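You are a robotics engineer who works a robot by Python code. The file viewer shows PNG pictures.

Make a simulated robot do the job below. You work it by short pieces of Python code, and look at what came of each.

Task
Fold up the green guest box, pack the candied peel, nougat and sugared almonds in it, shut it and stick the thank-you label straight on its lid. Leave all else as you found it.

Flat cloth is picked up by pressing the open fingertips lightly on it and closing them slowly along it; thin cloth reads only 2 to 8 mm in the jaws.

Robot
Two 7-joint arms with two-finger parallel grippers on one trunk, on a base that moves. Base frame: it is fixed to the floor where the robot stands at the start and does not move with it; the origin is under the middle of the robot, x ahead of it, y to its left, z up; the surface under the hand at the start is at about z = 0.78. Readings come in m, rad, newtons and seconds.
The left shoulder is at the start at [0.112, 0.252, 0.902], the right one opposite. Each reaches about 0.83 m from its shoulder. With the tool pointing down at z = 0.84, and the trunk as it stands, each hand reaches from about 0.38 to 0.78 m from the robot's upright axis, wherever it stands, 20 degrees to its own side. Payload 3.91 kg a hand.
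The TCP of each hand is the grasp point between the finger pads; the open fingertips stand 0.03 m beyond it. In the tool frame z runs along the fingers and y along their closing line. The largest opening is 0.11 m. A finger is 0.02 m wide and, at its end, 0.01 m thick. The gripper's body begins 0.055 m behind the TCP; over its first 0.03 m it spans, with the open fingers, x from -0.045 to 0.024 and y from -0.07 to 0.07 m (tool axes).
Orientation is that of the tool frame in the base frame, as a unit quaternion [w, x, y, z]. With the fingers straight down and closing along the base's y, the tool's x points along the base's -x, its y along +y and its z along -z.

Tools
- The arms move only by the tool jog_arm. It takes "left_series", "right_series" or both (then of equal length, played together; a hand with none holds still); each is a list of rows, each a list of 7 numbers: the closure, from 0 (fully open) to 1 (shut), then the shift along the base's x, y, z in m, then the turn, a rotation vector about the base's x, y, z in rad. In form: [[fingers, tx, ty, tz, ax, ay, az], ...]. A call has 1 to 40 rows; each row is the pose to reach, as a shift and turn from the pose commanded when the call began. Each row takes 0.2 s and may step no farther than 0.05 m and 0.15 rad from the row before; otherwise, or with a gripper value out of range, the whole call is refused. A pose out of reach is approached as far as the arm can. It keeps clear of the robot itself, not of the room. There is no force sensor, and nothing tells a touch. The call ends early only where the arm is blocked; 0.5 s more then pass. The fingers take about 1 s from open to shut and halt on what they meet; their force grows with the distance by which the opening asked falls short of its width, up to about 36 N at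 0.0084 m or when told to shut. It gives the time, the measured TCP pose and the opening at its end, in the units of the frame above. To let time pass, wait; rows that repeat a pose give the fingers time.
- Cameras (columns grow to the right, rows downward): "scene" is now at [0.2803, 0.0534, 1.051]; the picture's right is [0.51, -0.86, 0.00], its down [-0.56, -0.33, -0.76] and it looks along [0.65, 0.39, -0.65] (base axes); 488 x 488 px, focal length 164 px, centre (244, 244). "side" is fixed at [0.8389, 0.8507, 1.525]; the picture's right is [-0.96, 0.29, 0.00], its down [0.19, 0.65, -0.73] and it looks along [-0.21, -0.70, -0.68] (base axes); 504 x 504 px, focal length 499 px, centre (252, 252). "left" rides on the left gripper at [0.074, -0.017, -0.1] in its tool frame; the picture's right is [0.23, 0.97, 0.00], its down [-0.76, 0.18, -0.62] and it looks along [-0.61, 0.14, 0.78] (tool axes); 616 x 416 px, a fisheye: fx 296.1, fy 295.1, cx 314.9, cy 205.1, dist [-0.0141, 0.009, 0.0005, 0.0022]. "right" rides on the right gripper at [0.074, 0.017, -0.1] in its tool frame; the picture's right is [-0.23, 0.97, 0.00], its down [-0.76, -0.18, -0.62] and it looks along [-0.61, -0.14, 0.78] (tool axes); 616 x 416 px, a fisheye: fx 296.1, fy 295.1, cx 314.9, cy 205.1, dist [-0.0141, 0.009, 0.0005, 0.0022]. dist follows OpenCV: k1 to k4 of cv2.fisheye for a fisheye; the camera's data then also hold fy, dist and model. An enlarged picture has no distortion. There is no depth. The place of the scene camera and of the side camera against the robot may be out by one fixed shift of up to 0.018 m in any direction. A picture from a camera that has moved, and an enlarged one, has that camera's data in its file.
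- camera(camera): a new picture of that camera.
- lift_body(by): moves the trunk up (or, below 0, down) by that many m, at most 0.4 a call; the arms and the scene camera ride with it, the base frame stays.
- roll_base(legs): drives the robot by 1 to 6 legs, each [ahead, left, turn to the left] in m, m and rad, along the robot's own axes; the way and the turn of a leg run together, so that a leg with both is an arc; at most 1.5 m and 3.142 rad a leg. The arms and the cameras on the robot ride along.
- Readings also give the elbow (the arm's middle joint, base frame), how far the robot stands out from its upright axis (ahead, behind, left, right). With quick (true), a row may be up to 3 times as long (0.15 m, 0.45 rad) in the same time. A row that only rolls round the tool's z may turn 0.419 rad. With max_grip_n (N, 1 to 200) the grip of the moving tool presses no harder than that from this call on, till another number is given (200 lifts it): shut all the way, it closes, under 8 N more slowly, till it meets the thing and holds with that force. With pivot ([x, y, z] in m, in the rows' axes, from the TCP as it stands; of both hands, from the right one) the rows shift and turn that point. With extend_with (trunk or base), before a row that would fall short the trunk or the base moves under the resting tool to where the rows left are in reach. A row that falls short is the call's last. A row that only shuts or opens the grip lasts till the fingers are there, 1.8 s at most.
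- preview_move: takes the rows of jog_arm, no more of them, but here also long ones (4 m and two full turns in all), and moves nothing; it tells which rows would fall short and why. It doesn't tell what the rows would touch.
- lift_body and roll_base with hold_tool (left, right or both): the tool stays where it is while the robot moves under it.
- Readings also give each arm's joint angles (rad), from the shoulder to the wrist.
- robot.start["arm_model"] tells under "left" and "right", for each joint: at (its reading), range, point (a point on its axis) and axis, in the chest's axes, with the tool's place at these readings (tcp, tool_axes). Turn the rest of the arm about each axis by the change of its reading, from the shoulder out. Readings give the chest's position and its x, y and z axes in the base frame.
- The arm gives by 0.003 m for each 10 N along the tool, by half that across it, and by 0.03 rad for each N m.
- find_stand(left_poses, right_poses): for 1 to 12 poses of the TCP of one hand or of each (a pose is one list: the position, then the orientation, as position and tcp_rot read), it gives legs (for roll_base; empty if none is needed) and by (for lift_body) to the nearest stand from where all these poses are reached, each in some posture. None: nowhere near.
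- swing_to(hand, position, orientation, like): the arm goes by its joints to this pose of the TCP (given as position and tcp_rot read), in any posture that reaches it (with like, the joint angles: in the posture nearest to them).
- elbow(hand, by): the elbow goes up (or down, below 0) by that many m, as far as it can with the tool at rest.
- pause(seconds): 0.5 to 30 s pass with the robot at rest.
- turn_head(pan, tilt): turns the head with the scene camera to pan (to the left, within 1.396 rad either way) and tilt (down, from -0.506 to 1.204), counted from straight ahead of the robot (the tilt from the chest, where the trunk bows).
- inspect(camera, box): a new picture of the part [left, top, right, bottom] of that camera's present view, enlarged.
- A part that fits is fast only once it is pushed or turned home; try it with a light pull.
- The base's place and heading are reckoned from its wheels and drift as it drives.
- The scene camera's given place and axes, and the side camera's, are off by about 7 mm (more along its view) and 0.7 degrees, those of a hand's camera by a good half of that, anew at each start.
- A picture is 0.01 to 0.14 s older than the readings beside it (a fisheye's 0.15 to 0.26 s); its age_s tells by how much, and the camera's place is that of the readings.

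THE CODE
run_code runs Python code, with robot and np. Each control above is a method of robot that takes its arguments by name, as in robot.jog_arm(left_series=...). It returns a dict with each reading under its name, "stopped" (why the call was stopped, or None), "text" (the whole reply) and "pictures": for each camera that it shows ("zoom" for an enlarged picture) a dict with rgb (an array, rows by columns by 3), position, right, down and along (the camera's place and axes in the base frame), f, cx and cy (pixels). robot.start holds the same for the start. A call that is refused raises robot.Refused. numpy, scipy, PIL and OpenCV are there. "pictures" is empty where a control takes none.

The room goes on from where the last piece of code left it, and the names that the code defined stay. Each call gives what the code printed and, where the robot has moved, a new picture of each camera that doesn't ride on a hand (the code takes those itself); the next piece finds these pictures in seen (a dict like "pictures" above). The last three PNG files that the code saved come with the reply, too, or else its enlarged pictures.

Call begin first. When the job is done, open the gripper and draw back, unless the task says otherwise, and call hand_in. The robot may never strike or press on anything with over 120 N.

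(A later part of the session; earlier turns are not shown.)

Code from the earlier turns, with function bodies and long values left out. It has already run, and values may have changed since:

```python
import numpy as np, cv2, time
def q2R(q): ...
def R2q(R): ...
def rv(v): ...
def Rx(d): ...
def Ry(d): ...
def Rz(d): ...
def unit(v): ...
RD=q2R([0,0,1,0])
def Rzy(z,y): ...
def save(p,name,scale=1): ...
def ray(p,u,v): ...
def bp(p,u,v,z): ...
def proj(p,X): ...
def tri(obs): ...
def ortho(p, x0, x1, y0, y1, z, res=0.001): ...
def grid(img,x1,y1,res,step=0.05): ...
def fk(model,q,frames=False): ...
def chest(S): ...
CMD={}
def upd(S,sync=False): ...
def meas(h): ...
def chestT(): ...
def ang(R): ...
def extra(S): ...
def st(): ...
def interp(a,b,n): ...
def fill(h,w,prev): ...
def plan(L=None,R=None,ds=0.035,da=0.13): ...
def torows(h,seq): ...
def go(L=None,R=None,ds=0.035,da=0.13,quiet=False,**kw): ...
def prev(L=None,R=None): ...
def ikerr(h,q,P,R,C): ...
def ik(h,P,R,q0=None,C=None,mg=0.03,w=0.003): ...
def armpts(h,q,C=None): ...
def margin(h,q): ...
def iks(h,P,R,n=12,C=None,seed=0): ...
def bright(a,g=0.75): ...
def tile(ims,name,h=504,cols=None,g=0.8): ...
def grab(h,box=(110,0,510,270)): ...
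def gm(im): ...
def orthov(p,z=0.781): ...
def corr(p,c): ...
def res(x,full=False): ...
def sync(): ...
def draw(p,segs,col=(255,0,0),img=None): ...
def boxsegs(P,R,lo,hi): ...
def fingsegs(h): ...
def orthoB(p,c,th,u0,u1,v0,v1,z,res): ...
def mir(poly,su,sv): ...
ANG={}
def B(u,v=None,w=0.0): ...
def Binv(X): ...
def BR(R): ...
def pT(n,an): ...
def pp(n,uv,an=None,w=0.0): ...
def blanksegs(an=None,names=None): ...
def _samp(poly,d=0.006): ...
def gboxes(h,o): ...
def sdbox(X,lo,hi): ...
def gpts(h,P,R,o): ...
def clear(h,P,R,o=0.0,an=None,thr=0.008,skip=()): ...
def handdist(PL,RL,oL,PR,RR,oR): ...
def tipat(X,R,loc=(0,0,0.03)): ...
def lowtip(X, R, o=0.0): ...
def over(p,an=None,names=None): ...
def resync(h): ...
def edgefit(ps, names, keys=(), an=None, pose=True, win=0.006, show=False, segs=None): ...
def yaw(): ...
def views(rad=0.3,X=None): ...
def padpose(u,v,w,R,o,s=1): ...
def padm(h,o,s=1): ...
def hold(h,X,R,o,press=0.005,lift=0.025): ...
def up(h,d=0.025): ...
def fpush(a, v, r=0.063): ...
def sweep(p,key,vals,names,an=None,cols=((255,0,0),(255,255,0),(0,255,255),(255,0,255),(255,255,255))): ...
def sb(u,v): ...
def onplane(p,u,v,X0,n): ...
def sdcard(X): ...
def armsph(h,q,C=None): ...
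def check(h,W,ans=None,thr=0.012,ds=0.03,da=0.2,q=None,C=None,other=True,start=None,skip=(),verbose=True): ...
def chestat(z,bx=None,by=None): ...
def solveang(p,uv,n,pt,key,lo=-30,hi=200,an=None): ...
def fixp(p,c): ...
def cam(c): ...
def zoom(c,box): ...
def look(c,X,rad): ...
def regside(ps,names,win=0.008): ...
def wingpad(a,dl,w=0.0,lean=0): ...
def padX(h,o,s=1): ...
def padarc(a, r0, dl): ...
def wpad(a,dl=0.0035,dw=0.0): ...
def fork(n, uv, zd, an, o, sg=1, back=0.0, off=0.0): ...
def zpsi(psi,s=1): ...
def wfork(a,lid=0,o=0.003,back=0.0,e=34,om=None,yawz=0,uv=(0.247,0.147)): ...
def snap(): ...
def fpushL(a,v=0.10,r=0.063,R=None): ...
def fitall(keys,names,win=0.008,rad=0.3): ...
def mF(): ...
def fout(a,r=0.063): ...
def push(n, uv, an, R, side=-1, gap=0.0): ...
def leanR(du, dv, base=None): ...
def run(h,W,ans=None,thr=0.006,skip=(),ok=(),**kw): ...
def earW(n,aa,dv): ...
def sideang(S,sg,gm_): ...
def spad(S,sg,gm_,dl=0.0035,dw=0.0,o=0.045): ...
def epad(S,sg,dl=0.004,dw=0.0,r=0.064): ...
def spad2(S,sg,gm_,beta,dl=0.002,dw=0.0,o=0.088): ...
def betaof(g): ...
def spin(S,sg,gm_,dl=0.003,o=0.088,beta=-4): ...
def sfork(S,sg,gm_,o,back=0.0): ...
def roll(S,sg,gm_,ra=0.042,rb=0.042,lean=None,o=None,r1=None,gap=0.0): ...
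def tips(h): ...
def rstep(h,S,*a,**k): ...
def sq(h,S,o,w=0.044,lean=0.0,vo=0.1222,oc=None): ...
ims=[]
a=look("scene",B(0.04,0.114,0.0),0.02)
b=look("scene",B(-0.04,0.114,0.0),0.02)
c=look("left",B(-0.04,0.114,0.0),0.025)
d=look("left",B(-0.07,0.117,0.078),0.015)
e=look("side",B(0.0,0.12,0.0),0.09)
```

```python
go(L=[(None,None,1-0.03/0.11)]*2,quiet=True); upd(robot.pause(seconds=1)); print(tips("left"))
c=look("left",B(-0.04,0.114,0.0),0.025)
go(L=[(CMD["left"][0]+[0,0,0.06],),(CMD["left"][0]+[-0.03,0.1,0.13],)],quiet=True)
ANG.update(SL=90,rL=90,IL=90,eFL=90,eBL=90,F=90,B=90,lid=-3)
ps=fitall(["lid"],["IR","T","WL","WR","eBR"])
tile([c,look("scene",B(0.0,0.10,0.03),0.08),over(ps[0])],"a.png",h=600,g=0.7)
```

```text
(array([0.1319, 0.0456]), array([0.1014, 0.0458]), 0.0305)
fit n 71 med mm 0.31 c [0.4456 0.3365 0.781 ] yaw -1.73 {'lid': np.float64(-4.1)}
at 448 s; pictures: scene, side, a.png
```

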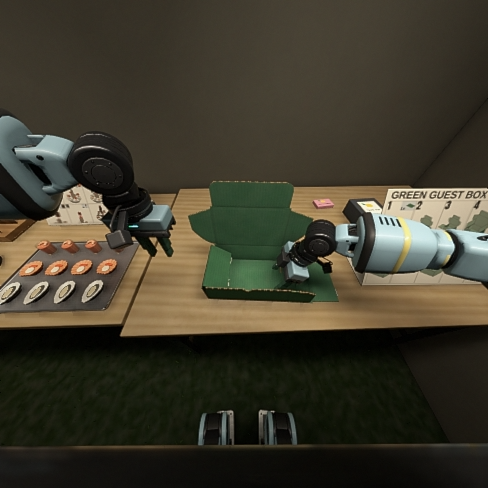

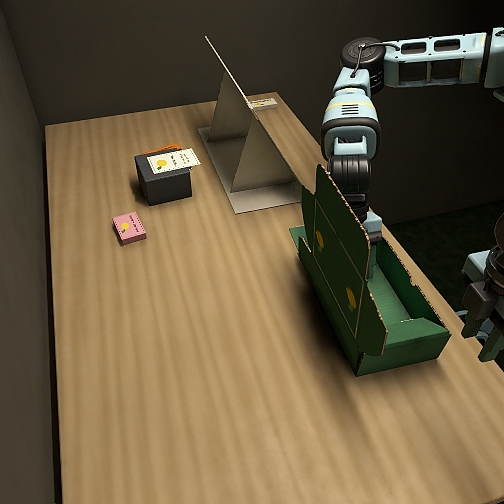

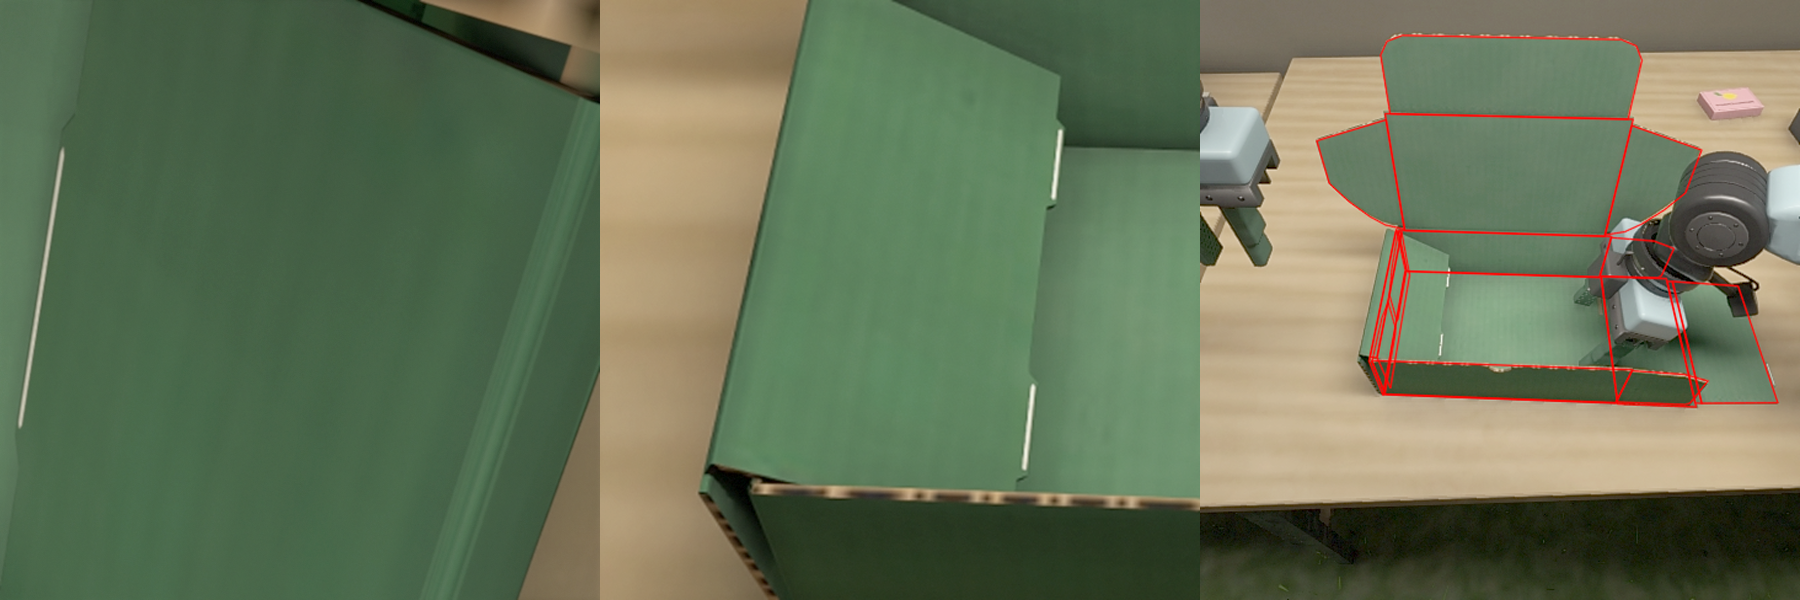

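```python
ANG.update(sideang("L",82,138))
w0=roll("L",82,138,ra=0.045,rb=0.06,gap=0.006,lean=8,o=0.07)
print(roll("L",82,138,ra=0.05,rb=0.06)[2:],roll("L",89,150,ra=0.05,rb=0.06)[2:])
w0=roll("L",82,138,ra=0.05,rb=0.06,gap=0.005)[0]
run("left",[(w0[0]+[0,0,0.08],)+w0[1:],w0],quiet=True,ok=("IL-tip","SL-tip")); resync("left")
for t in ((85,143),(89,152),(89,162)): rstep("left","L",*t,ra=0.057,rb=0.06)
ims=[]
for o,oc,w in ((0.017,0.016,0.0215),(0.011,0.008,0.021),(0.008,0.0,0.021)):
    sq("left","L",o,w=w,oc=oc); ims.append(look("left",B(-0.04,0.114,0.0),0.022))
tile(ims,"a.png",h=600,g=0.7)
```

```text
(np.float64(-6.709268528157359), np.float64(0.049584295433476984)) (np.float64(-27.579293437002534), np.float64(0.043437096499476656))
check left {'SL-tip+': (0.0015, 1), 'rL-tip+': (0.0018, 1), 'SL-sh+': (0.0013, 1), 'rL-sh+': (0.0013, 1)} q [ 2.15  0.41 -1.97  1.72  1.62 -1.23  1.25]
Traceback (most recent call last):
  File "code75", line 5, in <module>
    run("left",[(w0[0]+[0,0,0.08],)+w0[1:],w0],quiet=True,ok=("IL-tip","SL-tip")); resync("left")
    ~~~^^^^^^^^^^^^^^^^^^^^^^^^^^^^^^^^^^^^^^^^^^^^^^^^^^^^^^^^^^^^^^^^^^^^^^^^^^
RuntimeError: not run: {'rL-tip+': (0.0018, 1), 'SL-sh+': (0.0013, 1), 'rL-sh+': (0.0013, 1)}
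at 448 s; pictures: none, as the robot has not moved
```

```python
print(roll("L",82,138,ra=0.028,rb=0.06)[2:],roll("L",89,152,ra=0.022,rb=0.06)[2:],roll("L",89,162,ra=0.021,rb=0.06)[2:])
w0=roll("L",82,138,ra=0.028,rb=0.06,gap=0.006)[0]
run("left",[(w0[0]-w0[1][:,2]*0.07,)+w0[1:],w0],quiet=True,ok=("IL-tip","SL-tip")); resync("left")
for t,ra in (((86,144),0.025),((89,152),0.022),((89,162),0.021)): rstep("left","L",*t,ra=ra,rb=0.06)
ims=[]
for o,oc,w in ((0.018,0.017,0.0205),(0.011,0.008,0.02),(0.008,0.0,0.02)):
    sq("left","L",o,w=w,oc=oc); ims.append(look("left",B(-0.04,0.114,0.0),0.022))
tile(ims,"a.png",h=600,g=0.7)
```

```text
(np.float64(19.100691621505568), np.float64(0.04887366360959401)) (np.float64(10.470623771896541), np.float64(0.03686056968920609)) (np.float64(5.805458604795165), np.float64(0.02700698310655948))
check left {} q [ 2.03  0.64 -1.89  1.78  1.69 -0.93  1.03]
(86, 144) lean 14.5 o 0.044 (array([0.1239, 0.0231]), array([0.0827, 0.0336]), 0.0425) err [ 0.4  1.7 -2. ]
(89, 152) lean 10.5 o 0.0369 (array([0.1244, 0.0224]), array([0.0879, 0.0287]), 0.037) err [0.1 2.6 0.3]
(89, 162) lean 5.8 o 0.027 (array([0.1236, 0.0212]), array([0.0955, 0.0238]), 0.0282) err [1.2 1.3 0.2]
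0.018 (array([0.1239, 0.0206]), array([0.1054, 0.0206]), 0.0185) err [0.6 1.3 0.1]
0.011 (array([0.1242, 0.0212]), array([0.1139, 0.0212]), 0.0103) err [0.2 2.3 1.2]
0.008 (array([0.123 , 0.0212]), array([0.1146, 0.0212]), 0.0084) err [-0.1  0.5  1.2]
at 460 s; pictures: scene, side, a.png
```

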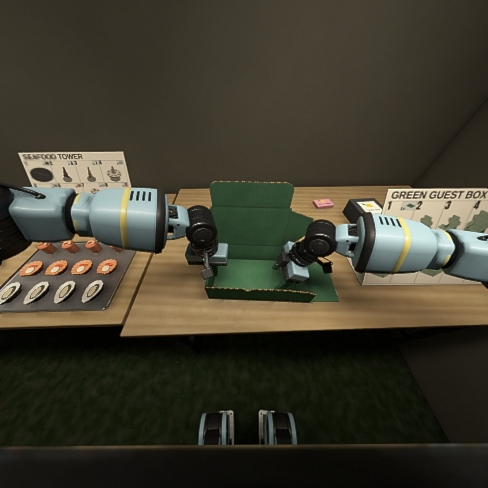

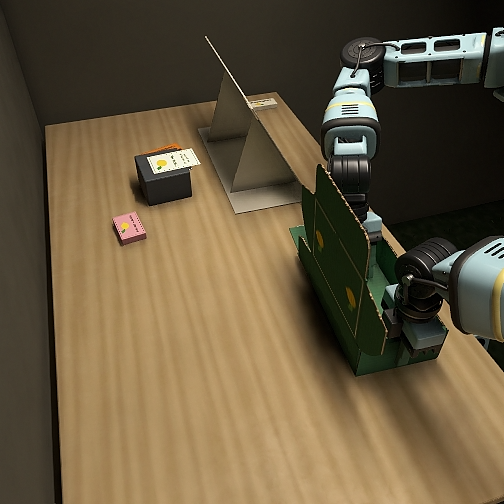

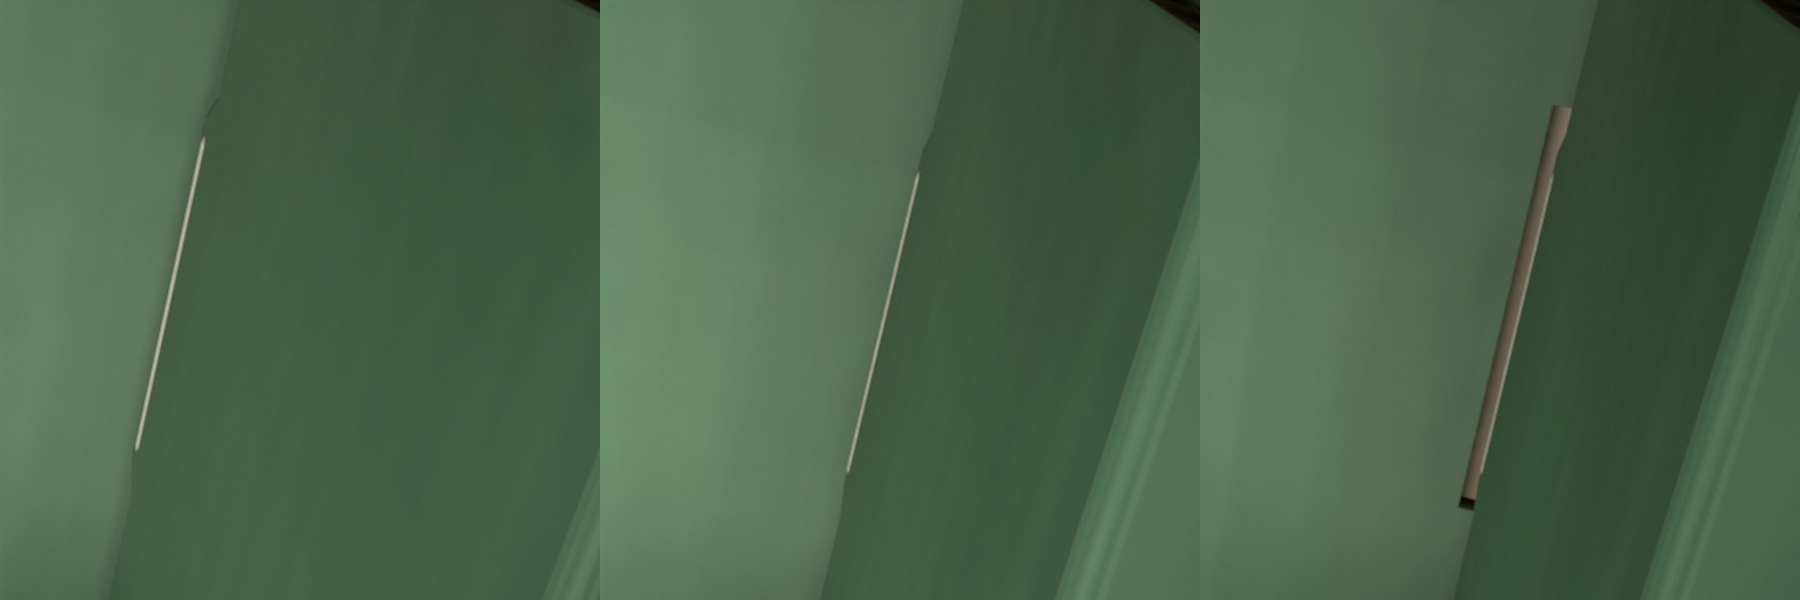

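```python
go(L=[(None,None,1-0.005/0.11)],quiet=True); upd(robot.pause(seconds=0.5)); print(tips("left"))
ims=[look("left",B(-0.04,0.114,0.0),0.022)]; P0_=CMD["left"][0].copy()
for dz in (0.003,0.006,0.009):
    go(L=[(P0_-[0,0,dz],)],quiet=True); print(dz,tips("left"),np.round((meas("left")[0]-CMD["left"][0])*1000,1))
    if dz>0.004: ims.append(look("left",B(-0.04,0.114,0.0),0.022))
tile(ims,"a.png",h=600,g=0.7)
```

```text
(array([0.1233, 0.0212]), array([0.1145, 0.0212]), 0.0088)
0.003 (array([0.1232, 0.0212]), array([0.1144, 0.0212]), 0.0088) [-0.   0.5  4.2]
0.006 (array([0.1232, 0.0212]), array([0.1144, 0.0212]), 0.0088) [-0.   0.5  7.2]
0.009 (array([0.1231, 0.021 ]), array([0.1143, 0.021 ]), 0.0088) [-0.   0.4 10. ]
at 463 s; pictures: scene, side, a.png
```

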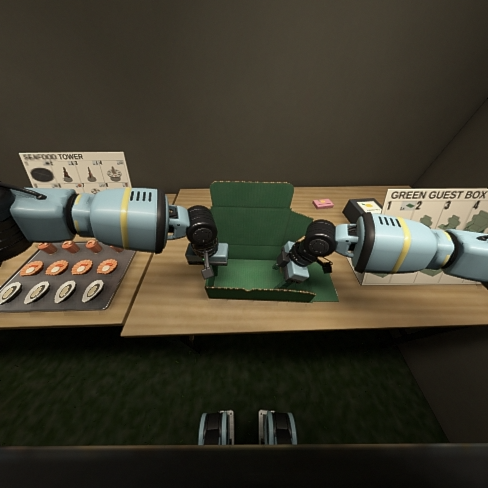

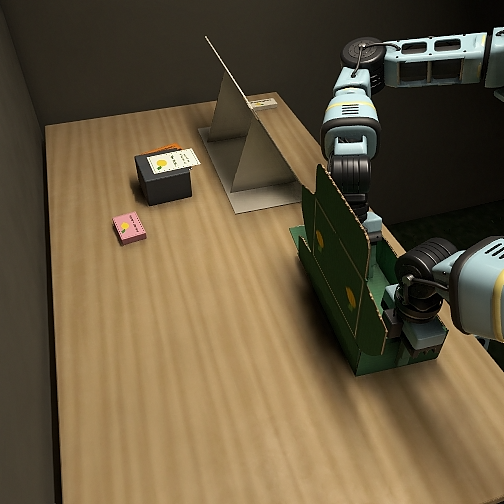

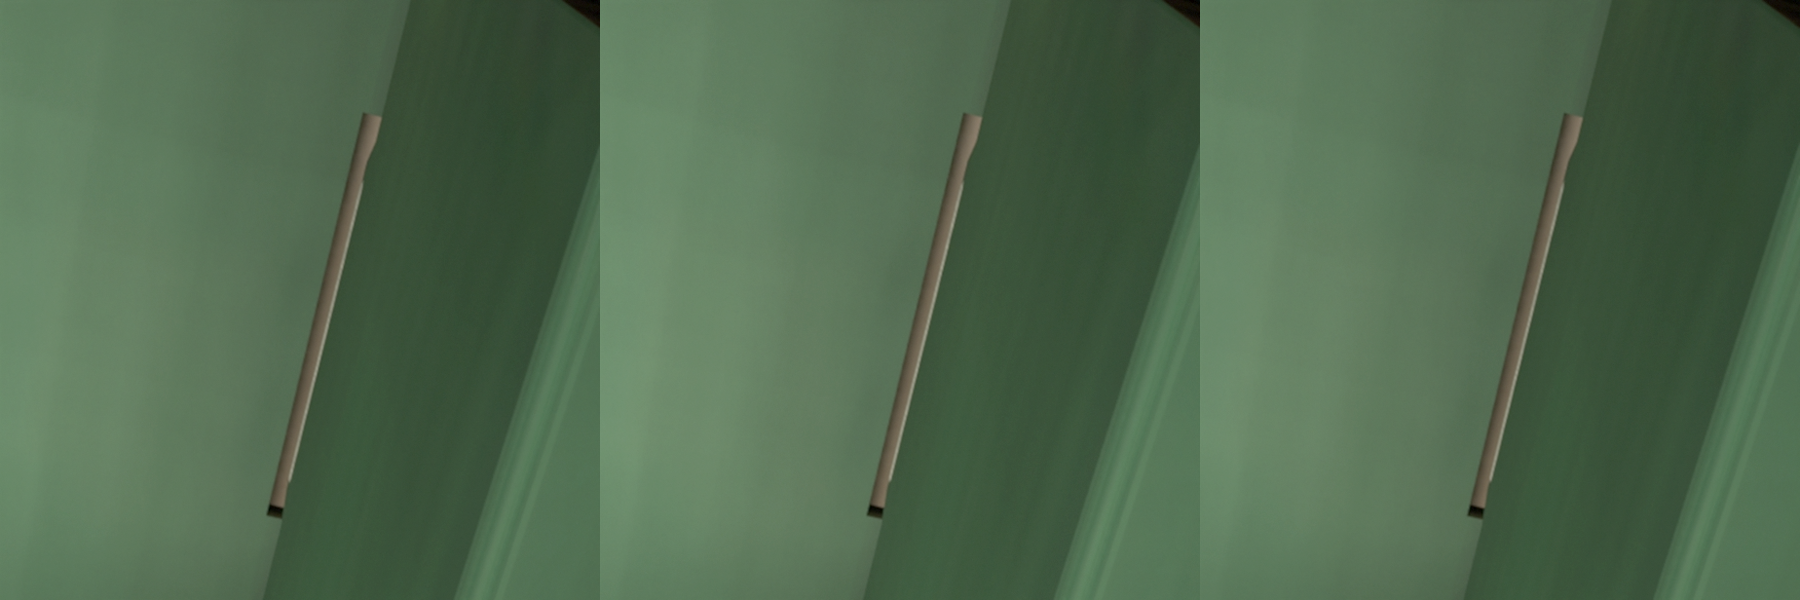

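```python
go(L=[(P0_-[0,0,0.001],)],quiet=True)
go(L=[(None,None,1-0.0125/0.11)],quiet=True); upd(robot.pause(seconds=0.5)); print(tips("left")); ims=[look("left",B(-0.04,0.114,0.0),0.022)]
go(L=[(None,None,1-0.03/0.11)],quiet=True); upd(robot.pause(seconds=1)); print(tips("left")); ims.append(look("left",B(-0.04,0.114,0.0),0.022))
ims.append(look("scene",B(0.0,0.10,0.03),0.08))
tile(ims,"a.png",h=600,g=0.7)
```

```text
(array([0.124 , 0.0202]), array([0.1113, 0.0202]), 0.0127)
(array([0.1321, 0.0197]), array([0.1018, 0.0195]), 0.0303)
at 466 s; pictures: scene, side, a.png
```

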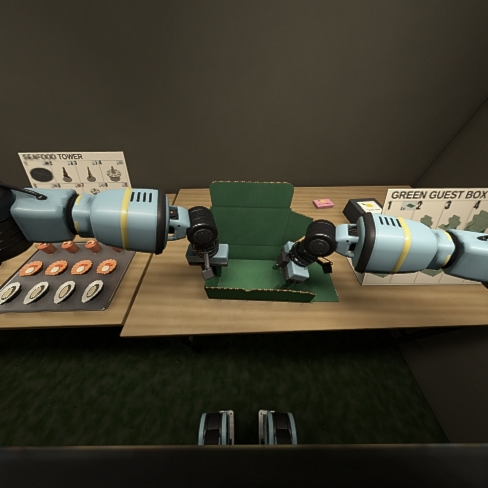

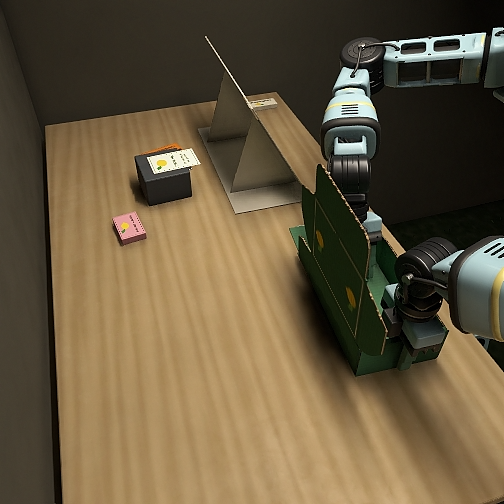

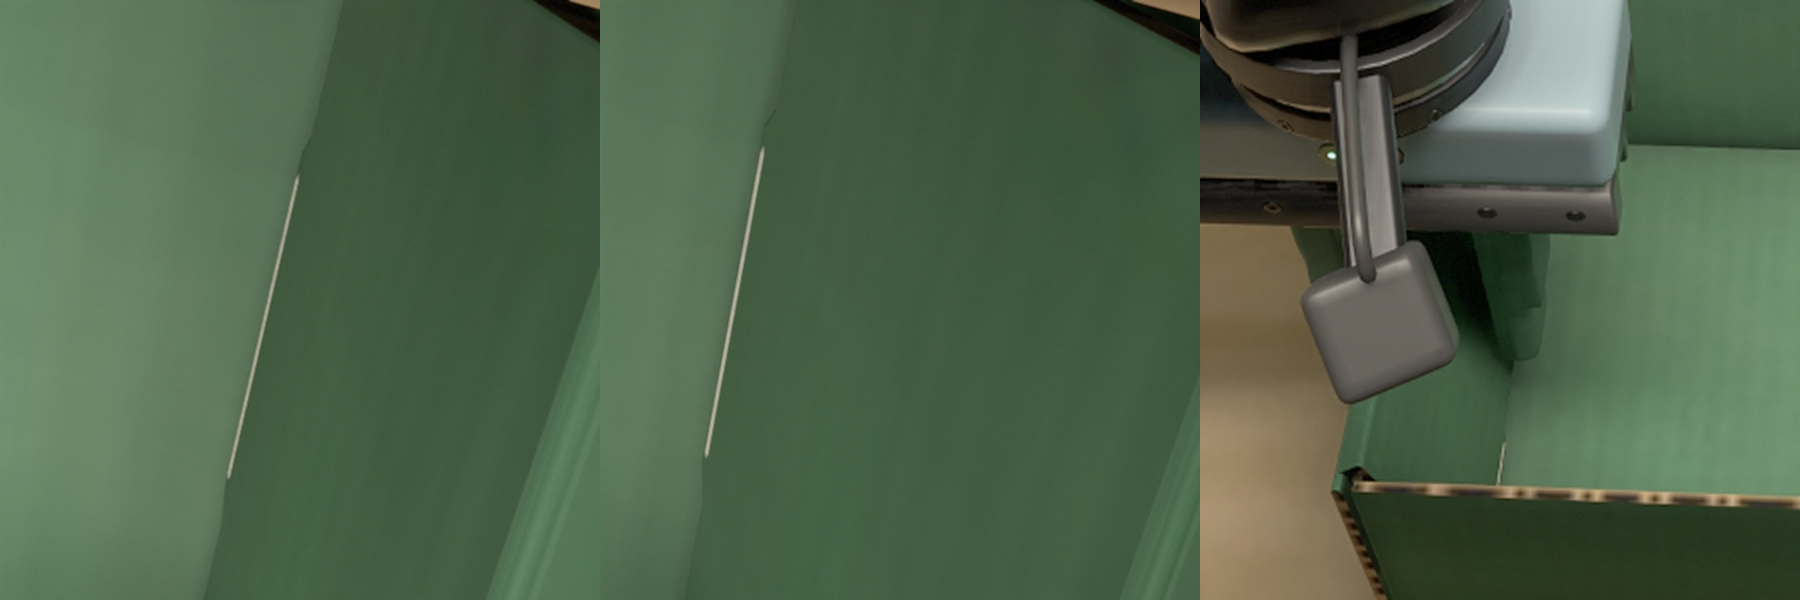

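```python
def corner(): return [look("left",B(-0.04,0.114,0.0),0.022),look("left",B(-0.073,0.117,0.078),0.01)]
sq("left","L",0.03,w=0.03,vo=0.132)
for o,oc,w in ((0.018,0.017,0.03),(0.011,0.008,0.03),(0.008,0.0,0.03)): sq("left","L",o,w=w,oc=oc,vo=0.123)
ims=corner()
go(L=[(None,None,1.0)],quiet=True,max_grip_n=8); upd(robot.pause(seconds=0.5)); print(tips("left")); P0_=CMD["left"][0].copy()
for dz in (0.004,0.008,0.011,0.014):
    go(L=[(P0_-[0,0,dz],)],quiet=True); e=(meas("left")[0]-CMD["left"][0]); print(dz,tips("left"),np.round(e*1000,1))
    if e[2]>0.012: break
ims+=corner(); tile(ims,"a.png",h=550,cols=2,g=0.7)
```

```text
0.03 (array([0.1302, 0.0308]), array([0.0999, 0.0306]), 0.0303) err [-0.2 -2.1  0.7]
0.018 (array([0.1242, 0.0297]), array([0.1063, 0.0295]), 0.0179) err [ 0.   1.1 -0.4]
0.011 (array([0.1232, 0.0287]), array([0.1145, 0.0287]), 0.0087) err [-0.4  1.3 -1.3]
0.008 (array([0.1231, 0.0288]), array([0.115 , 0.0288]), 0.0081) err [-0.2 -0.1 -1.2]
(array([0.1235, 0.0288]), array([0.1148, 0.0288]), 0.0087)
0.004 (array([0.1235, 0.0287]), array([0.1148, 0.0287]), 0.0087) [-0.5  0.   2.7]
0.008 (array([0.1235, 0.0285]), array([0.1147, 0.0285]), 0.0088) [-0.5  0.   6.5]
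0.011 (array([0.1239, 0.0272]), array([0.1149, 0.0272]), 0.009) [0.2 0.3 8.2]
0.014 (array([0.1246, 0.0221]), array([0.1155, 0.0221]), 0.0091) [1.3 0.9 6.1]
at 476 s; pictures: scene, side, a.png
```

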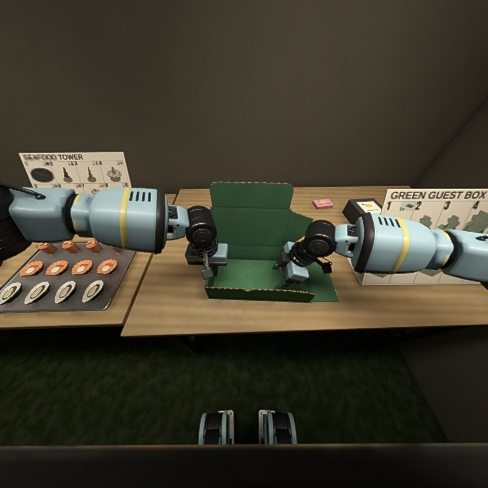

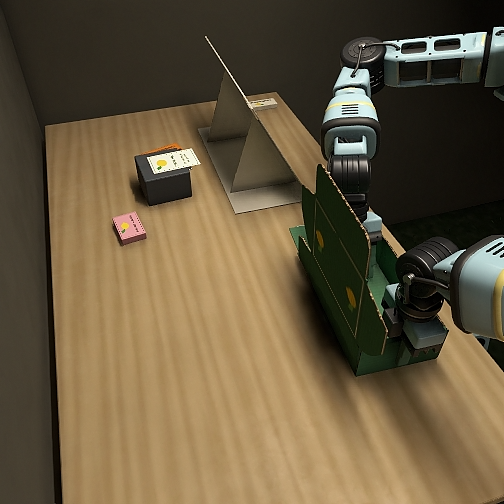

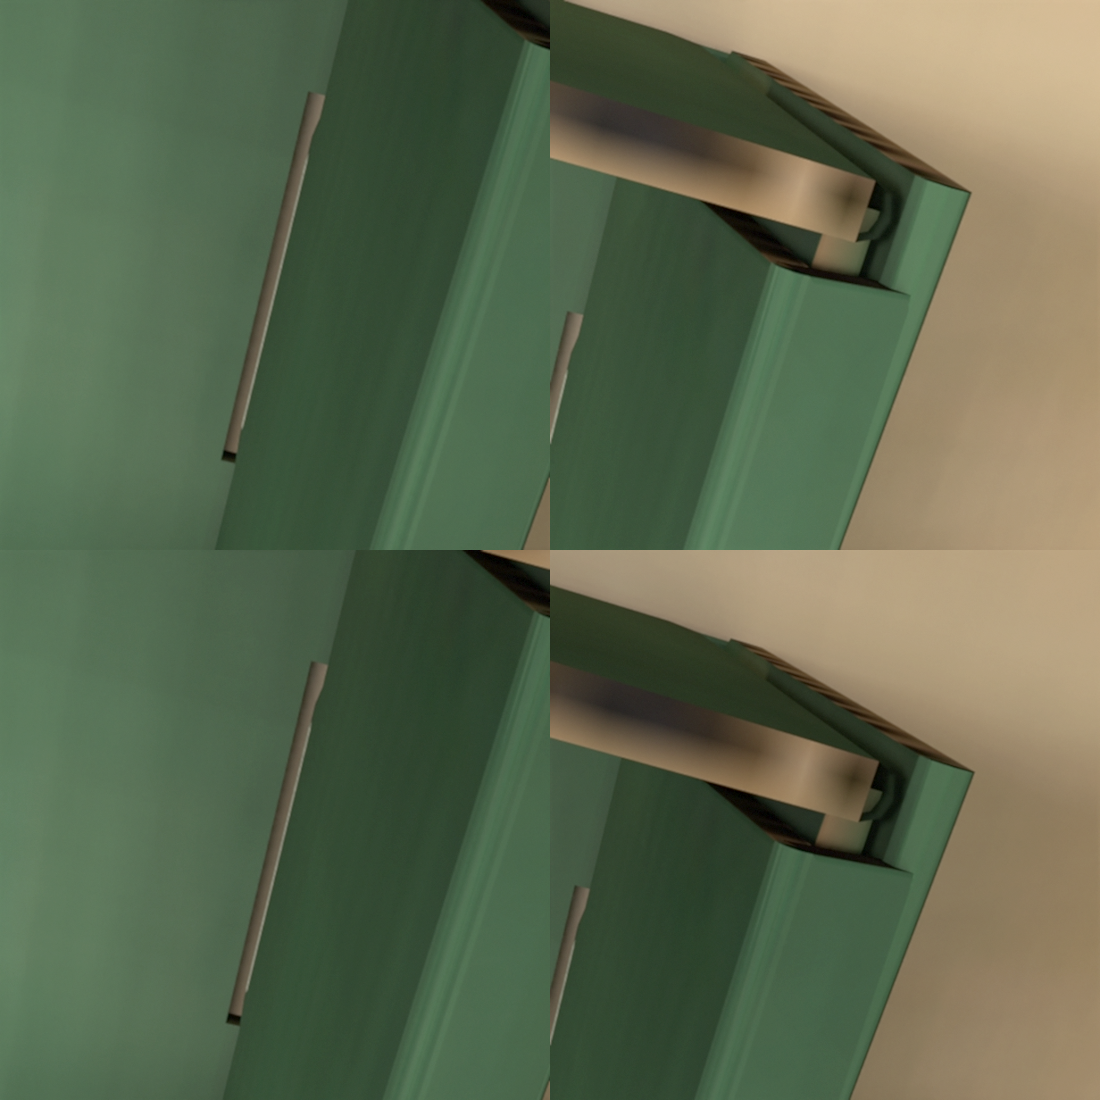

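```python
go(L=[(None,None,1.0)],quiet=True,max_grip_n=3); upd(robot.pause(seconds=0.5)); print(tips("left")); ims=corner()
go(L=[(None,None,1-0.0135/0.11)],quiet=True,max_grip_n=200); upd(robot.pause(seconds=0.5)); print(tips("left")); ims+=corner()
go(L=[(None,None,1-0.03/0.11)],quiet=True); upd(robot.pause(seconds=0.5)); print(tips("left")); ims+=corner()
tile(ims[::2]+ims[1::2],"a.png",h=500,cols=3,g=0.7)
```

```text
(array([0.1234, 0.0196]), array([0.1143, 0.0196]), 0.0091)
(array([0.1258, 0.017 ]), array([0.1124, 0.017 ]), 0.0134)
(array([0.1344, 0.0166]), array([0.104 , 0.0166]), 0.0304)
at 479 s; pictures: scene, side, a.png
```

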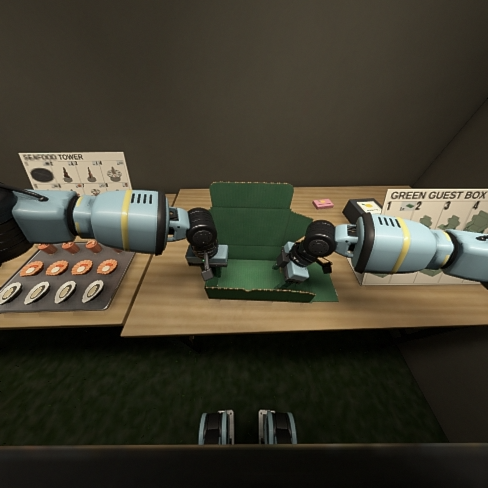

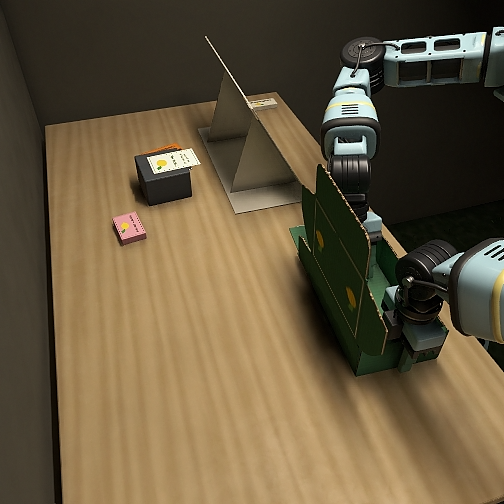

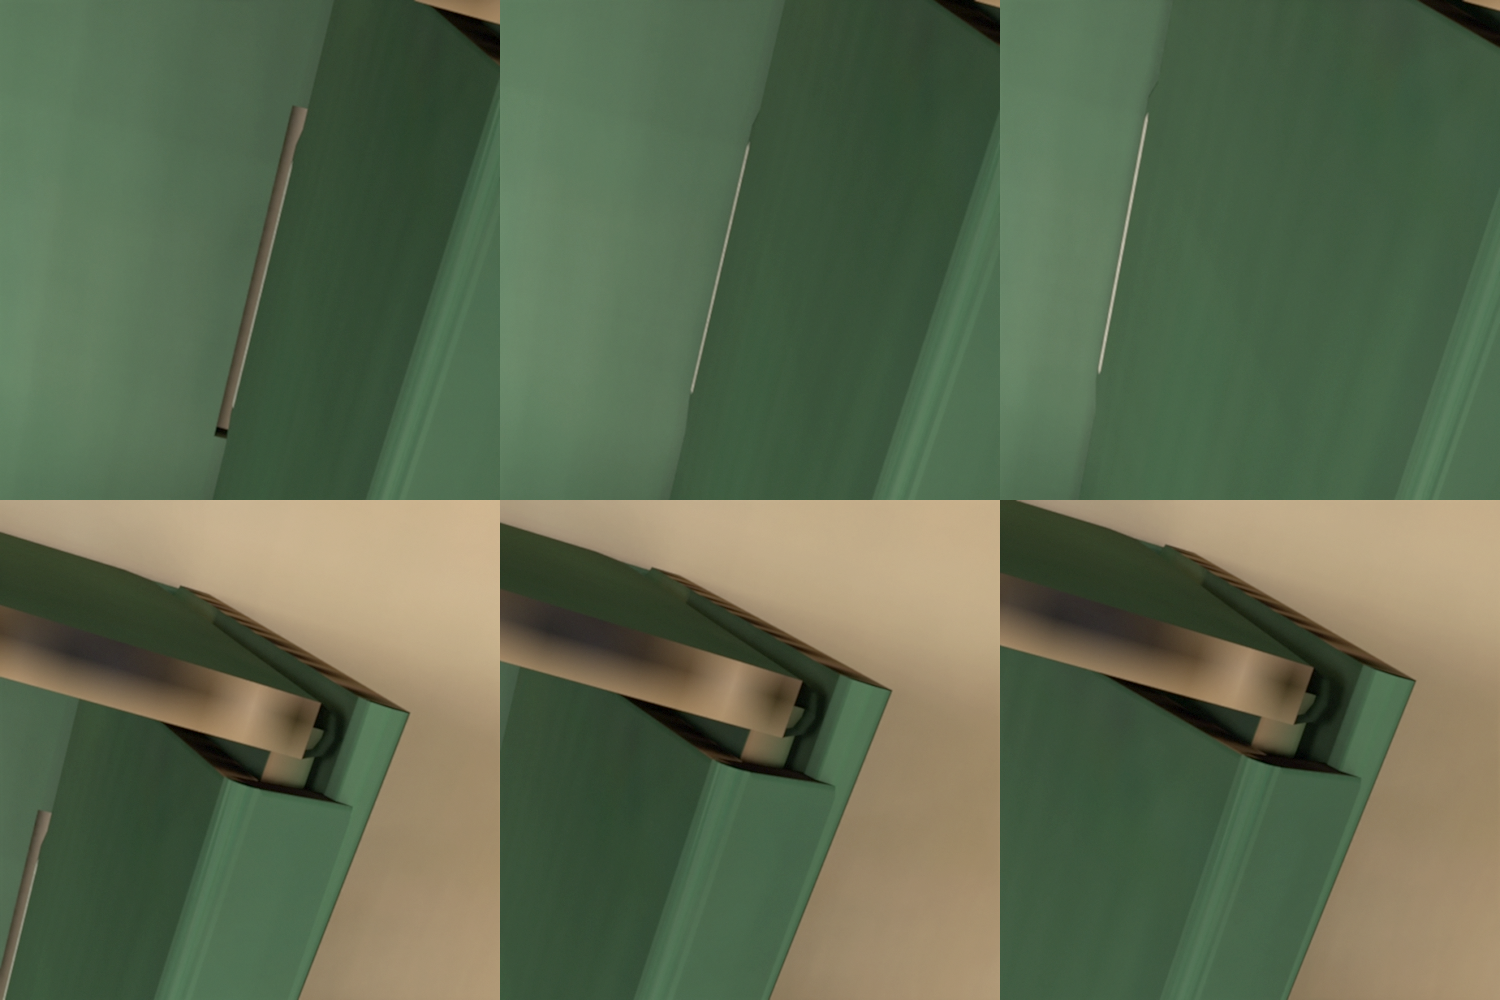

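```python
for o,oc,w in ((0.018,0.017,0.028),(0.011,0.008,0.028),(0.008,0.0,0.028)): sq("left","L",o,w=w,oc=oc,vo=0.1235)
up("right",0.02); resync("right")
Rv=BR(Rx(33)@Rz(90)@RD); W=[(lowtip(B(0.0,-0.03,0.012),Rv,0.06),Rv,1-0.06/0.11)]; run("right",W,quiet=True)
upd(robot.pause(seconds=0.5))
def tabs(): return [look("right",B(-0.04,0.114,0.002),0.02),look("right",B(0.04,0.114,0.002),0.02),look("right",B(-0.06,0.114,0.075),0.025)]
ims=tabs(); tile(ims+[cam("right")],"a.png",h=616,cols=2,g=0.55)
```

```text
0.018 (array([0.1236, 0.0292]), array([0.103 , 0.0292]), 0.0206) err [-0.  -1.3  1.2]
0.011 (array([0.1234, 0.0276]), array([0.1138, 0.0276]), 0.0096) err [ 0.2  0.5 -0.4]
0.008 (array([0.124 , 0.0288]), array([0.116 , 0.0288]), 0.008) err [-0.9  0.4  0.8]
check right {} q [ 1.77  0.63 -1.65  1.77  1.56 -0.85 -0.48]
at 487 s; pictures: scene, side, a.png
```

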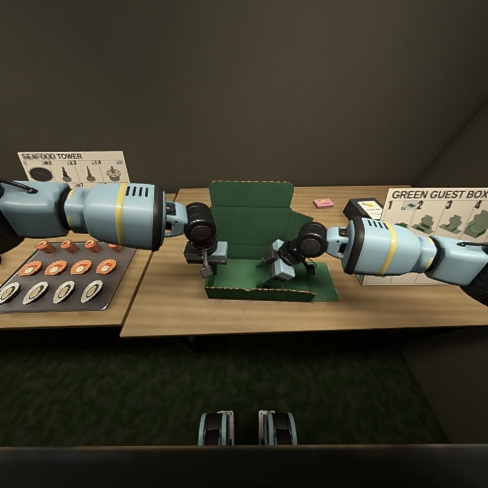

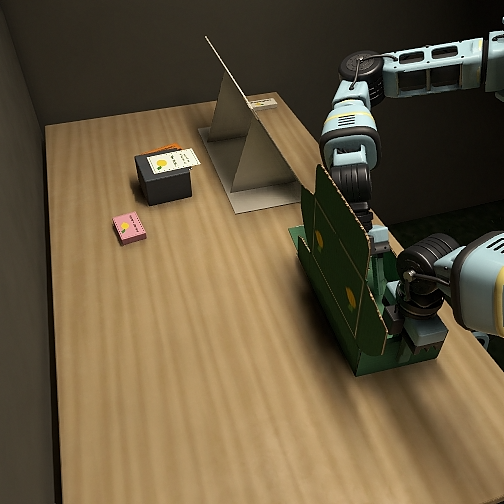

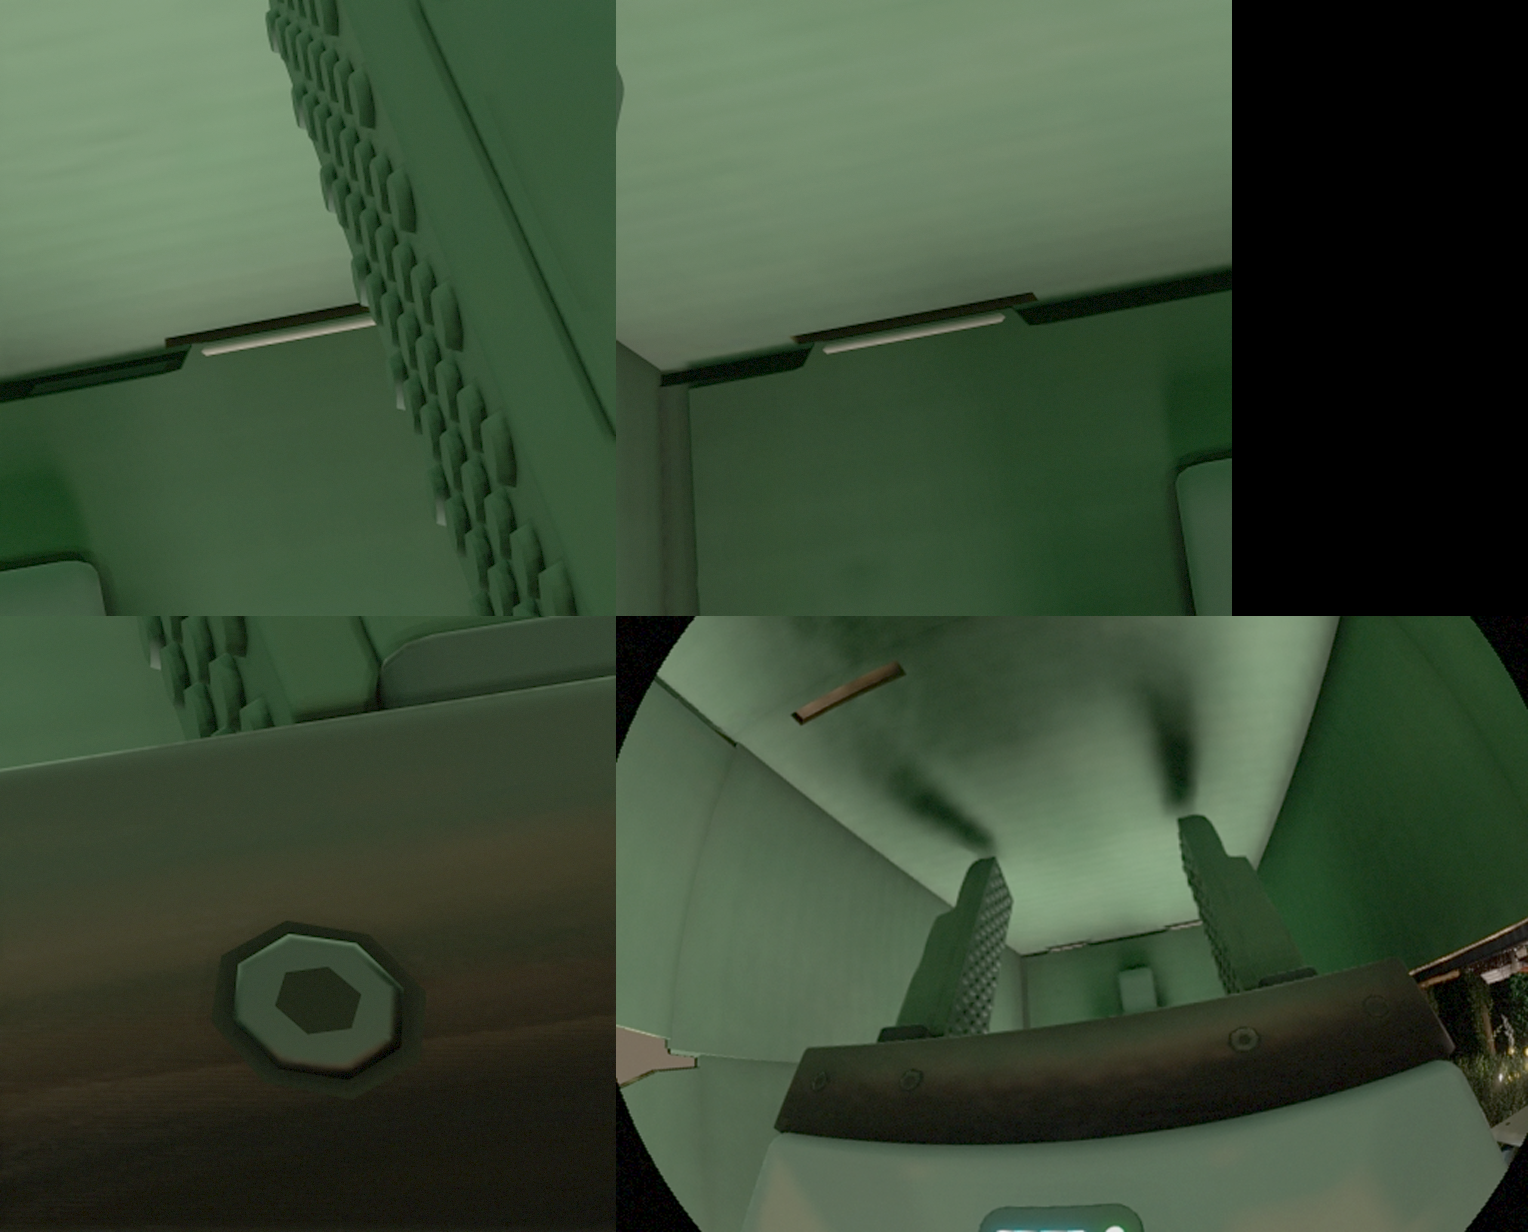

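```python
def tb(): return look("right",B(0.04,0.114,0.002),0.02)
ims=[tb()]
go(L=[(None,None,1.0)],quiet=True,max_grip_n=12); upd(robot.pause(seconds=0.5)); print(tips("left")); P0_=CMD["left"][0].copy()
for dz in (0.006,0.010,0.014,0.018):
    go(L=[(P0_-[0,0,dz],)],quiet=True); e=(meas("left")[0]-CMD["left"][0]); print(dz,tips("left"),np.round(e*1000,1)); ims.append(tb())
    if e[2]>0.014: break
go(L=[(meas("left")[0]-[0,0,0.001],)],quiet=True); ims.append(tb()); print(tips("left"))
tile([i["rgb"][170:430] for i in ims],"a.png",h=330,cols=2,g=0.55)
```

```text
(array([0.1229, 0.0276]), array([0.1143, 0.0276]), 0.0086)
0.006 (array([0.1229, 0.0276]), array([0.1143, 0.0276]), 0.0086) [-1.3 -1.   5.6]
0.01 (array([0.1229, 0.0275]), array([0.1143, 0.0275]), 0.0086) [-1.3 -1.   9.5]
0.014 (array([0.1236, 0.0238]), array([0.1146, 0.0238]), 0.009) [ 1.  -0.5  9.8]
0.018 (array([0.1234, 0.0215]), array([0.1144, 0.0215]), 0.009) [ 0.9 -0.7 11.5]
(array([0.1239, 0.0207]), array([0.115 , 0.0207]), 0.0089)
at 491 s; pictures: scene, side, a.png
```

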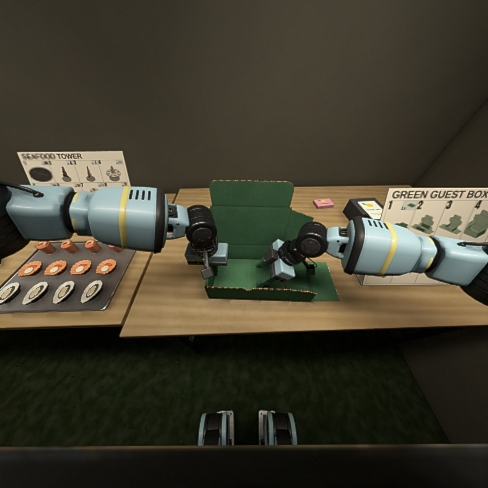

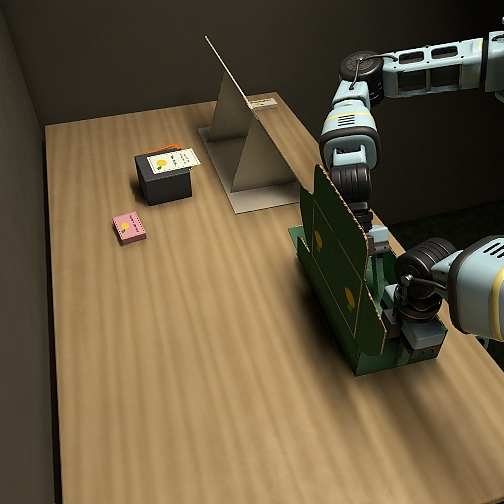

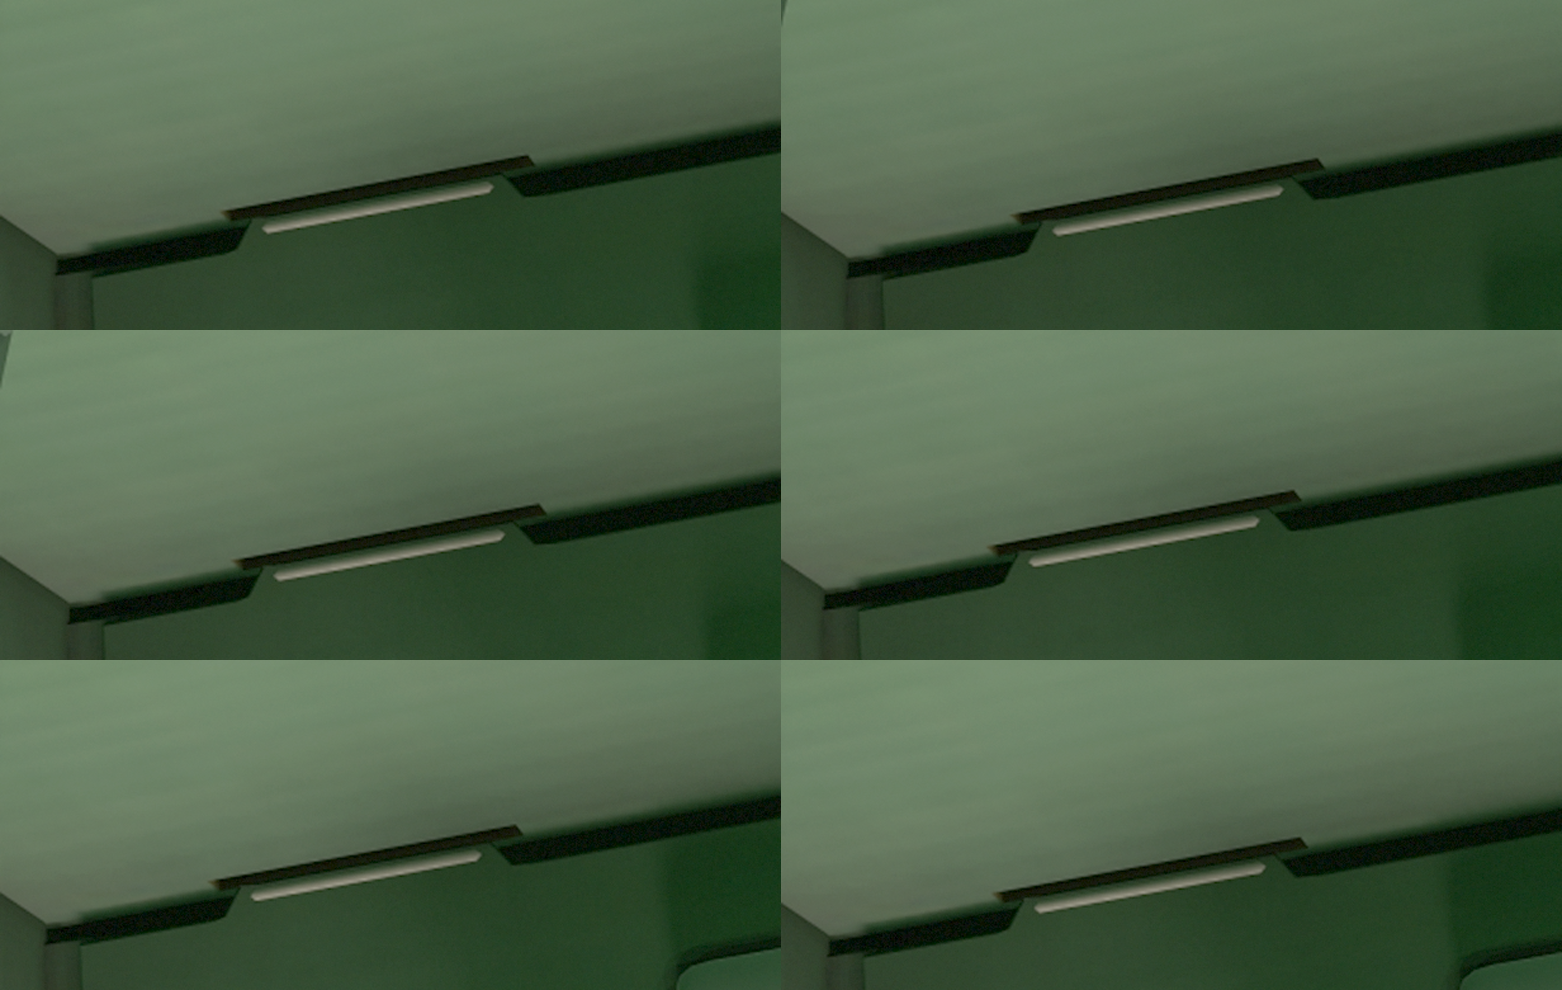

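```python
go(L=[(None,None,1-0.016/0.11)],quiet=True,max_grip_n=200)
Rp=BR(Ry(-22)@RD)
def palm(u,w,vc=0.119,R=None): R=Rp if R is None else R; return tipat(B(u,vc,w),R)
W=[(palm(0.0,0.03,R=BR(RD)),BR(RD)),(palm(0.035,0.025),Rp)]; check("left",W,skip=("SL","IL","eFL","eBL"),thr=0.02); go(L=W,quiet=True,da=0.08); resync("left")
ims=[]
for w in (0.02,0.016,0.013,0.010,0.008):
    go(L=[(palm(0.035,w),Rp)],quiet=True); e=(meas("left")[0]-CMD["left"][0]); print(w,tips("left"),np.round(e*1000,1))
    if e[2]>0.0025: break
tile([tb(),look("side",B(0,0.12,0.07),0.07),look("scene",B(0,0.12,0.07),0.07)],"a.png",h=560,g=0.6)
```

```text
check left {'ik': (0.0197, 1), 'rL-sh+': (-0.004, 0), 'rL-sh-': (0.0143, 0), 'rL-body': (0.0135, 1)} q [ 2.13  0.48 -2.05  1.9   1.07 -1.09  1.57]
0.02 (array([0.127 , 0.0204]), array([0.1109, 0.0204]), 0.0161) [ 1.7 -0.1  0.4]
0.016 (array([0.1271, 0.0172]), array([0.1111, 0.0172]), 0.016) [0.9 0.1 1.2]
0.013 (array([0.1265, 0.0154]), array([0.1105, 0.0154]), 0.016) [-0.2 -0.5  2.4]
0.01 (array([0.1277, 0.0124]), array([0.1116, 0.0124]), 0.0161) [0.2 0.7 2.4]
0.008 (array([0.1276, 0.0119]), array([0.1117, 0.012 ]), 0.0159) [0.1 0.7 4. ]
at 497 s; pictures: scene, side, a.png
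```

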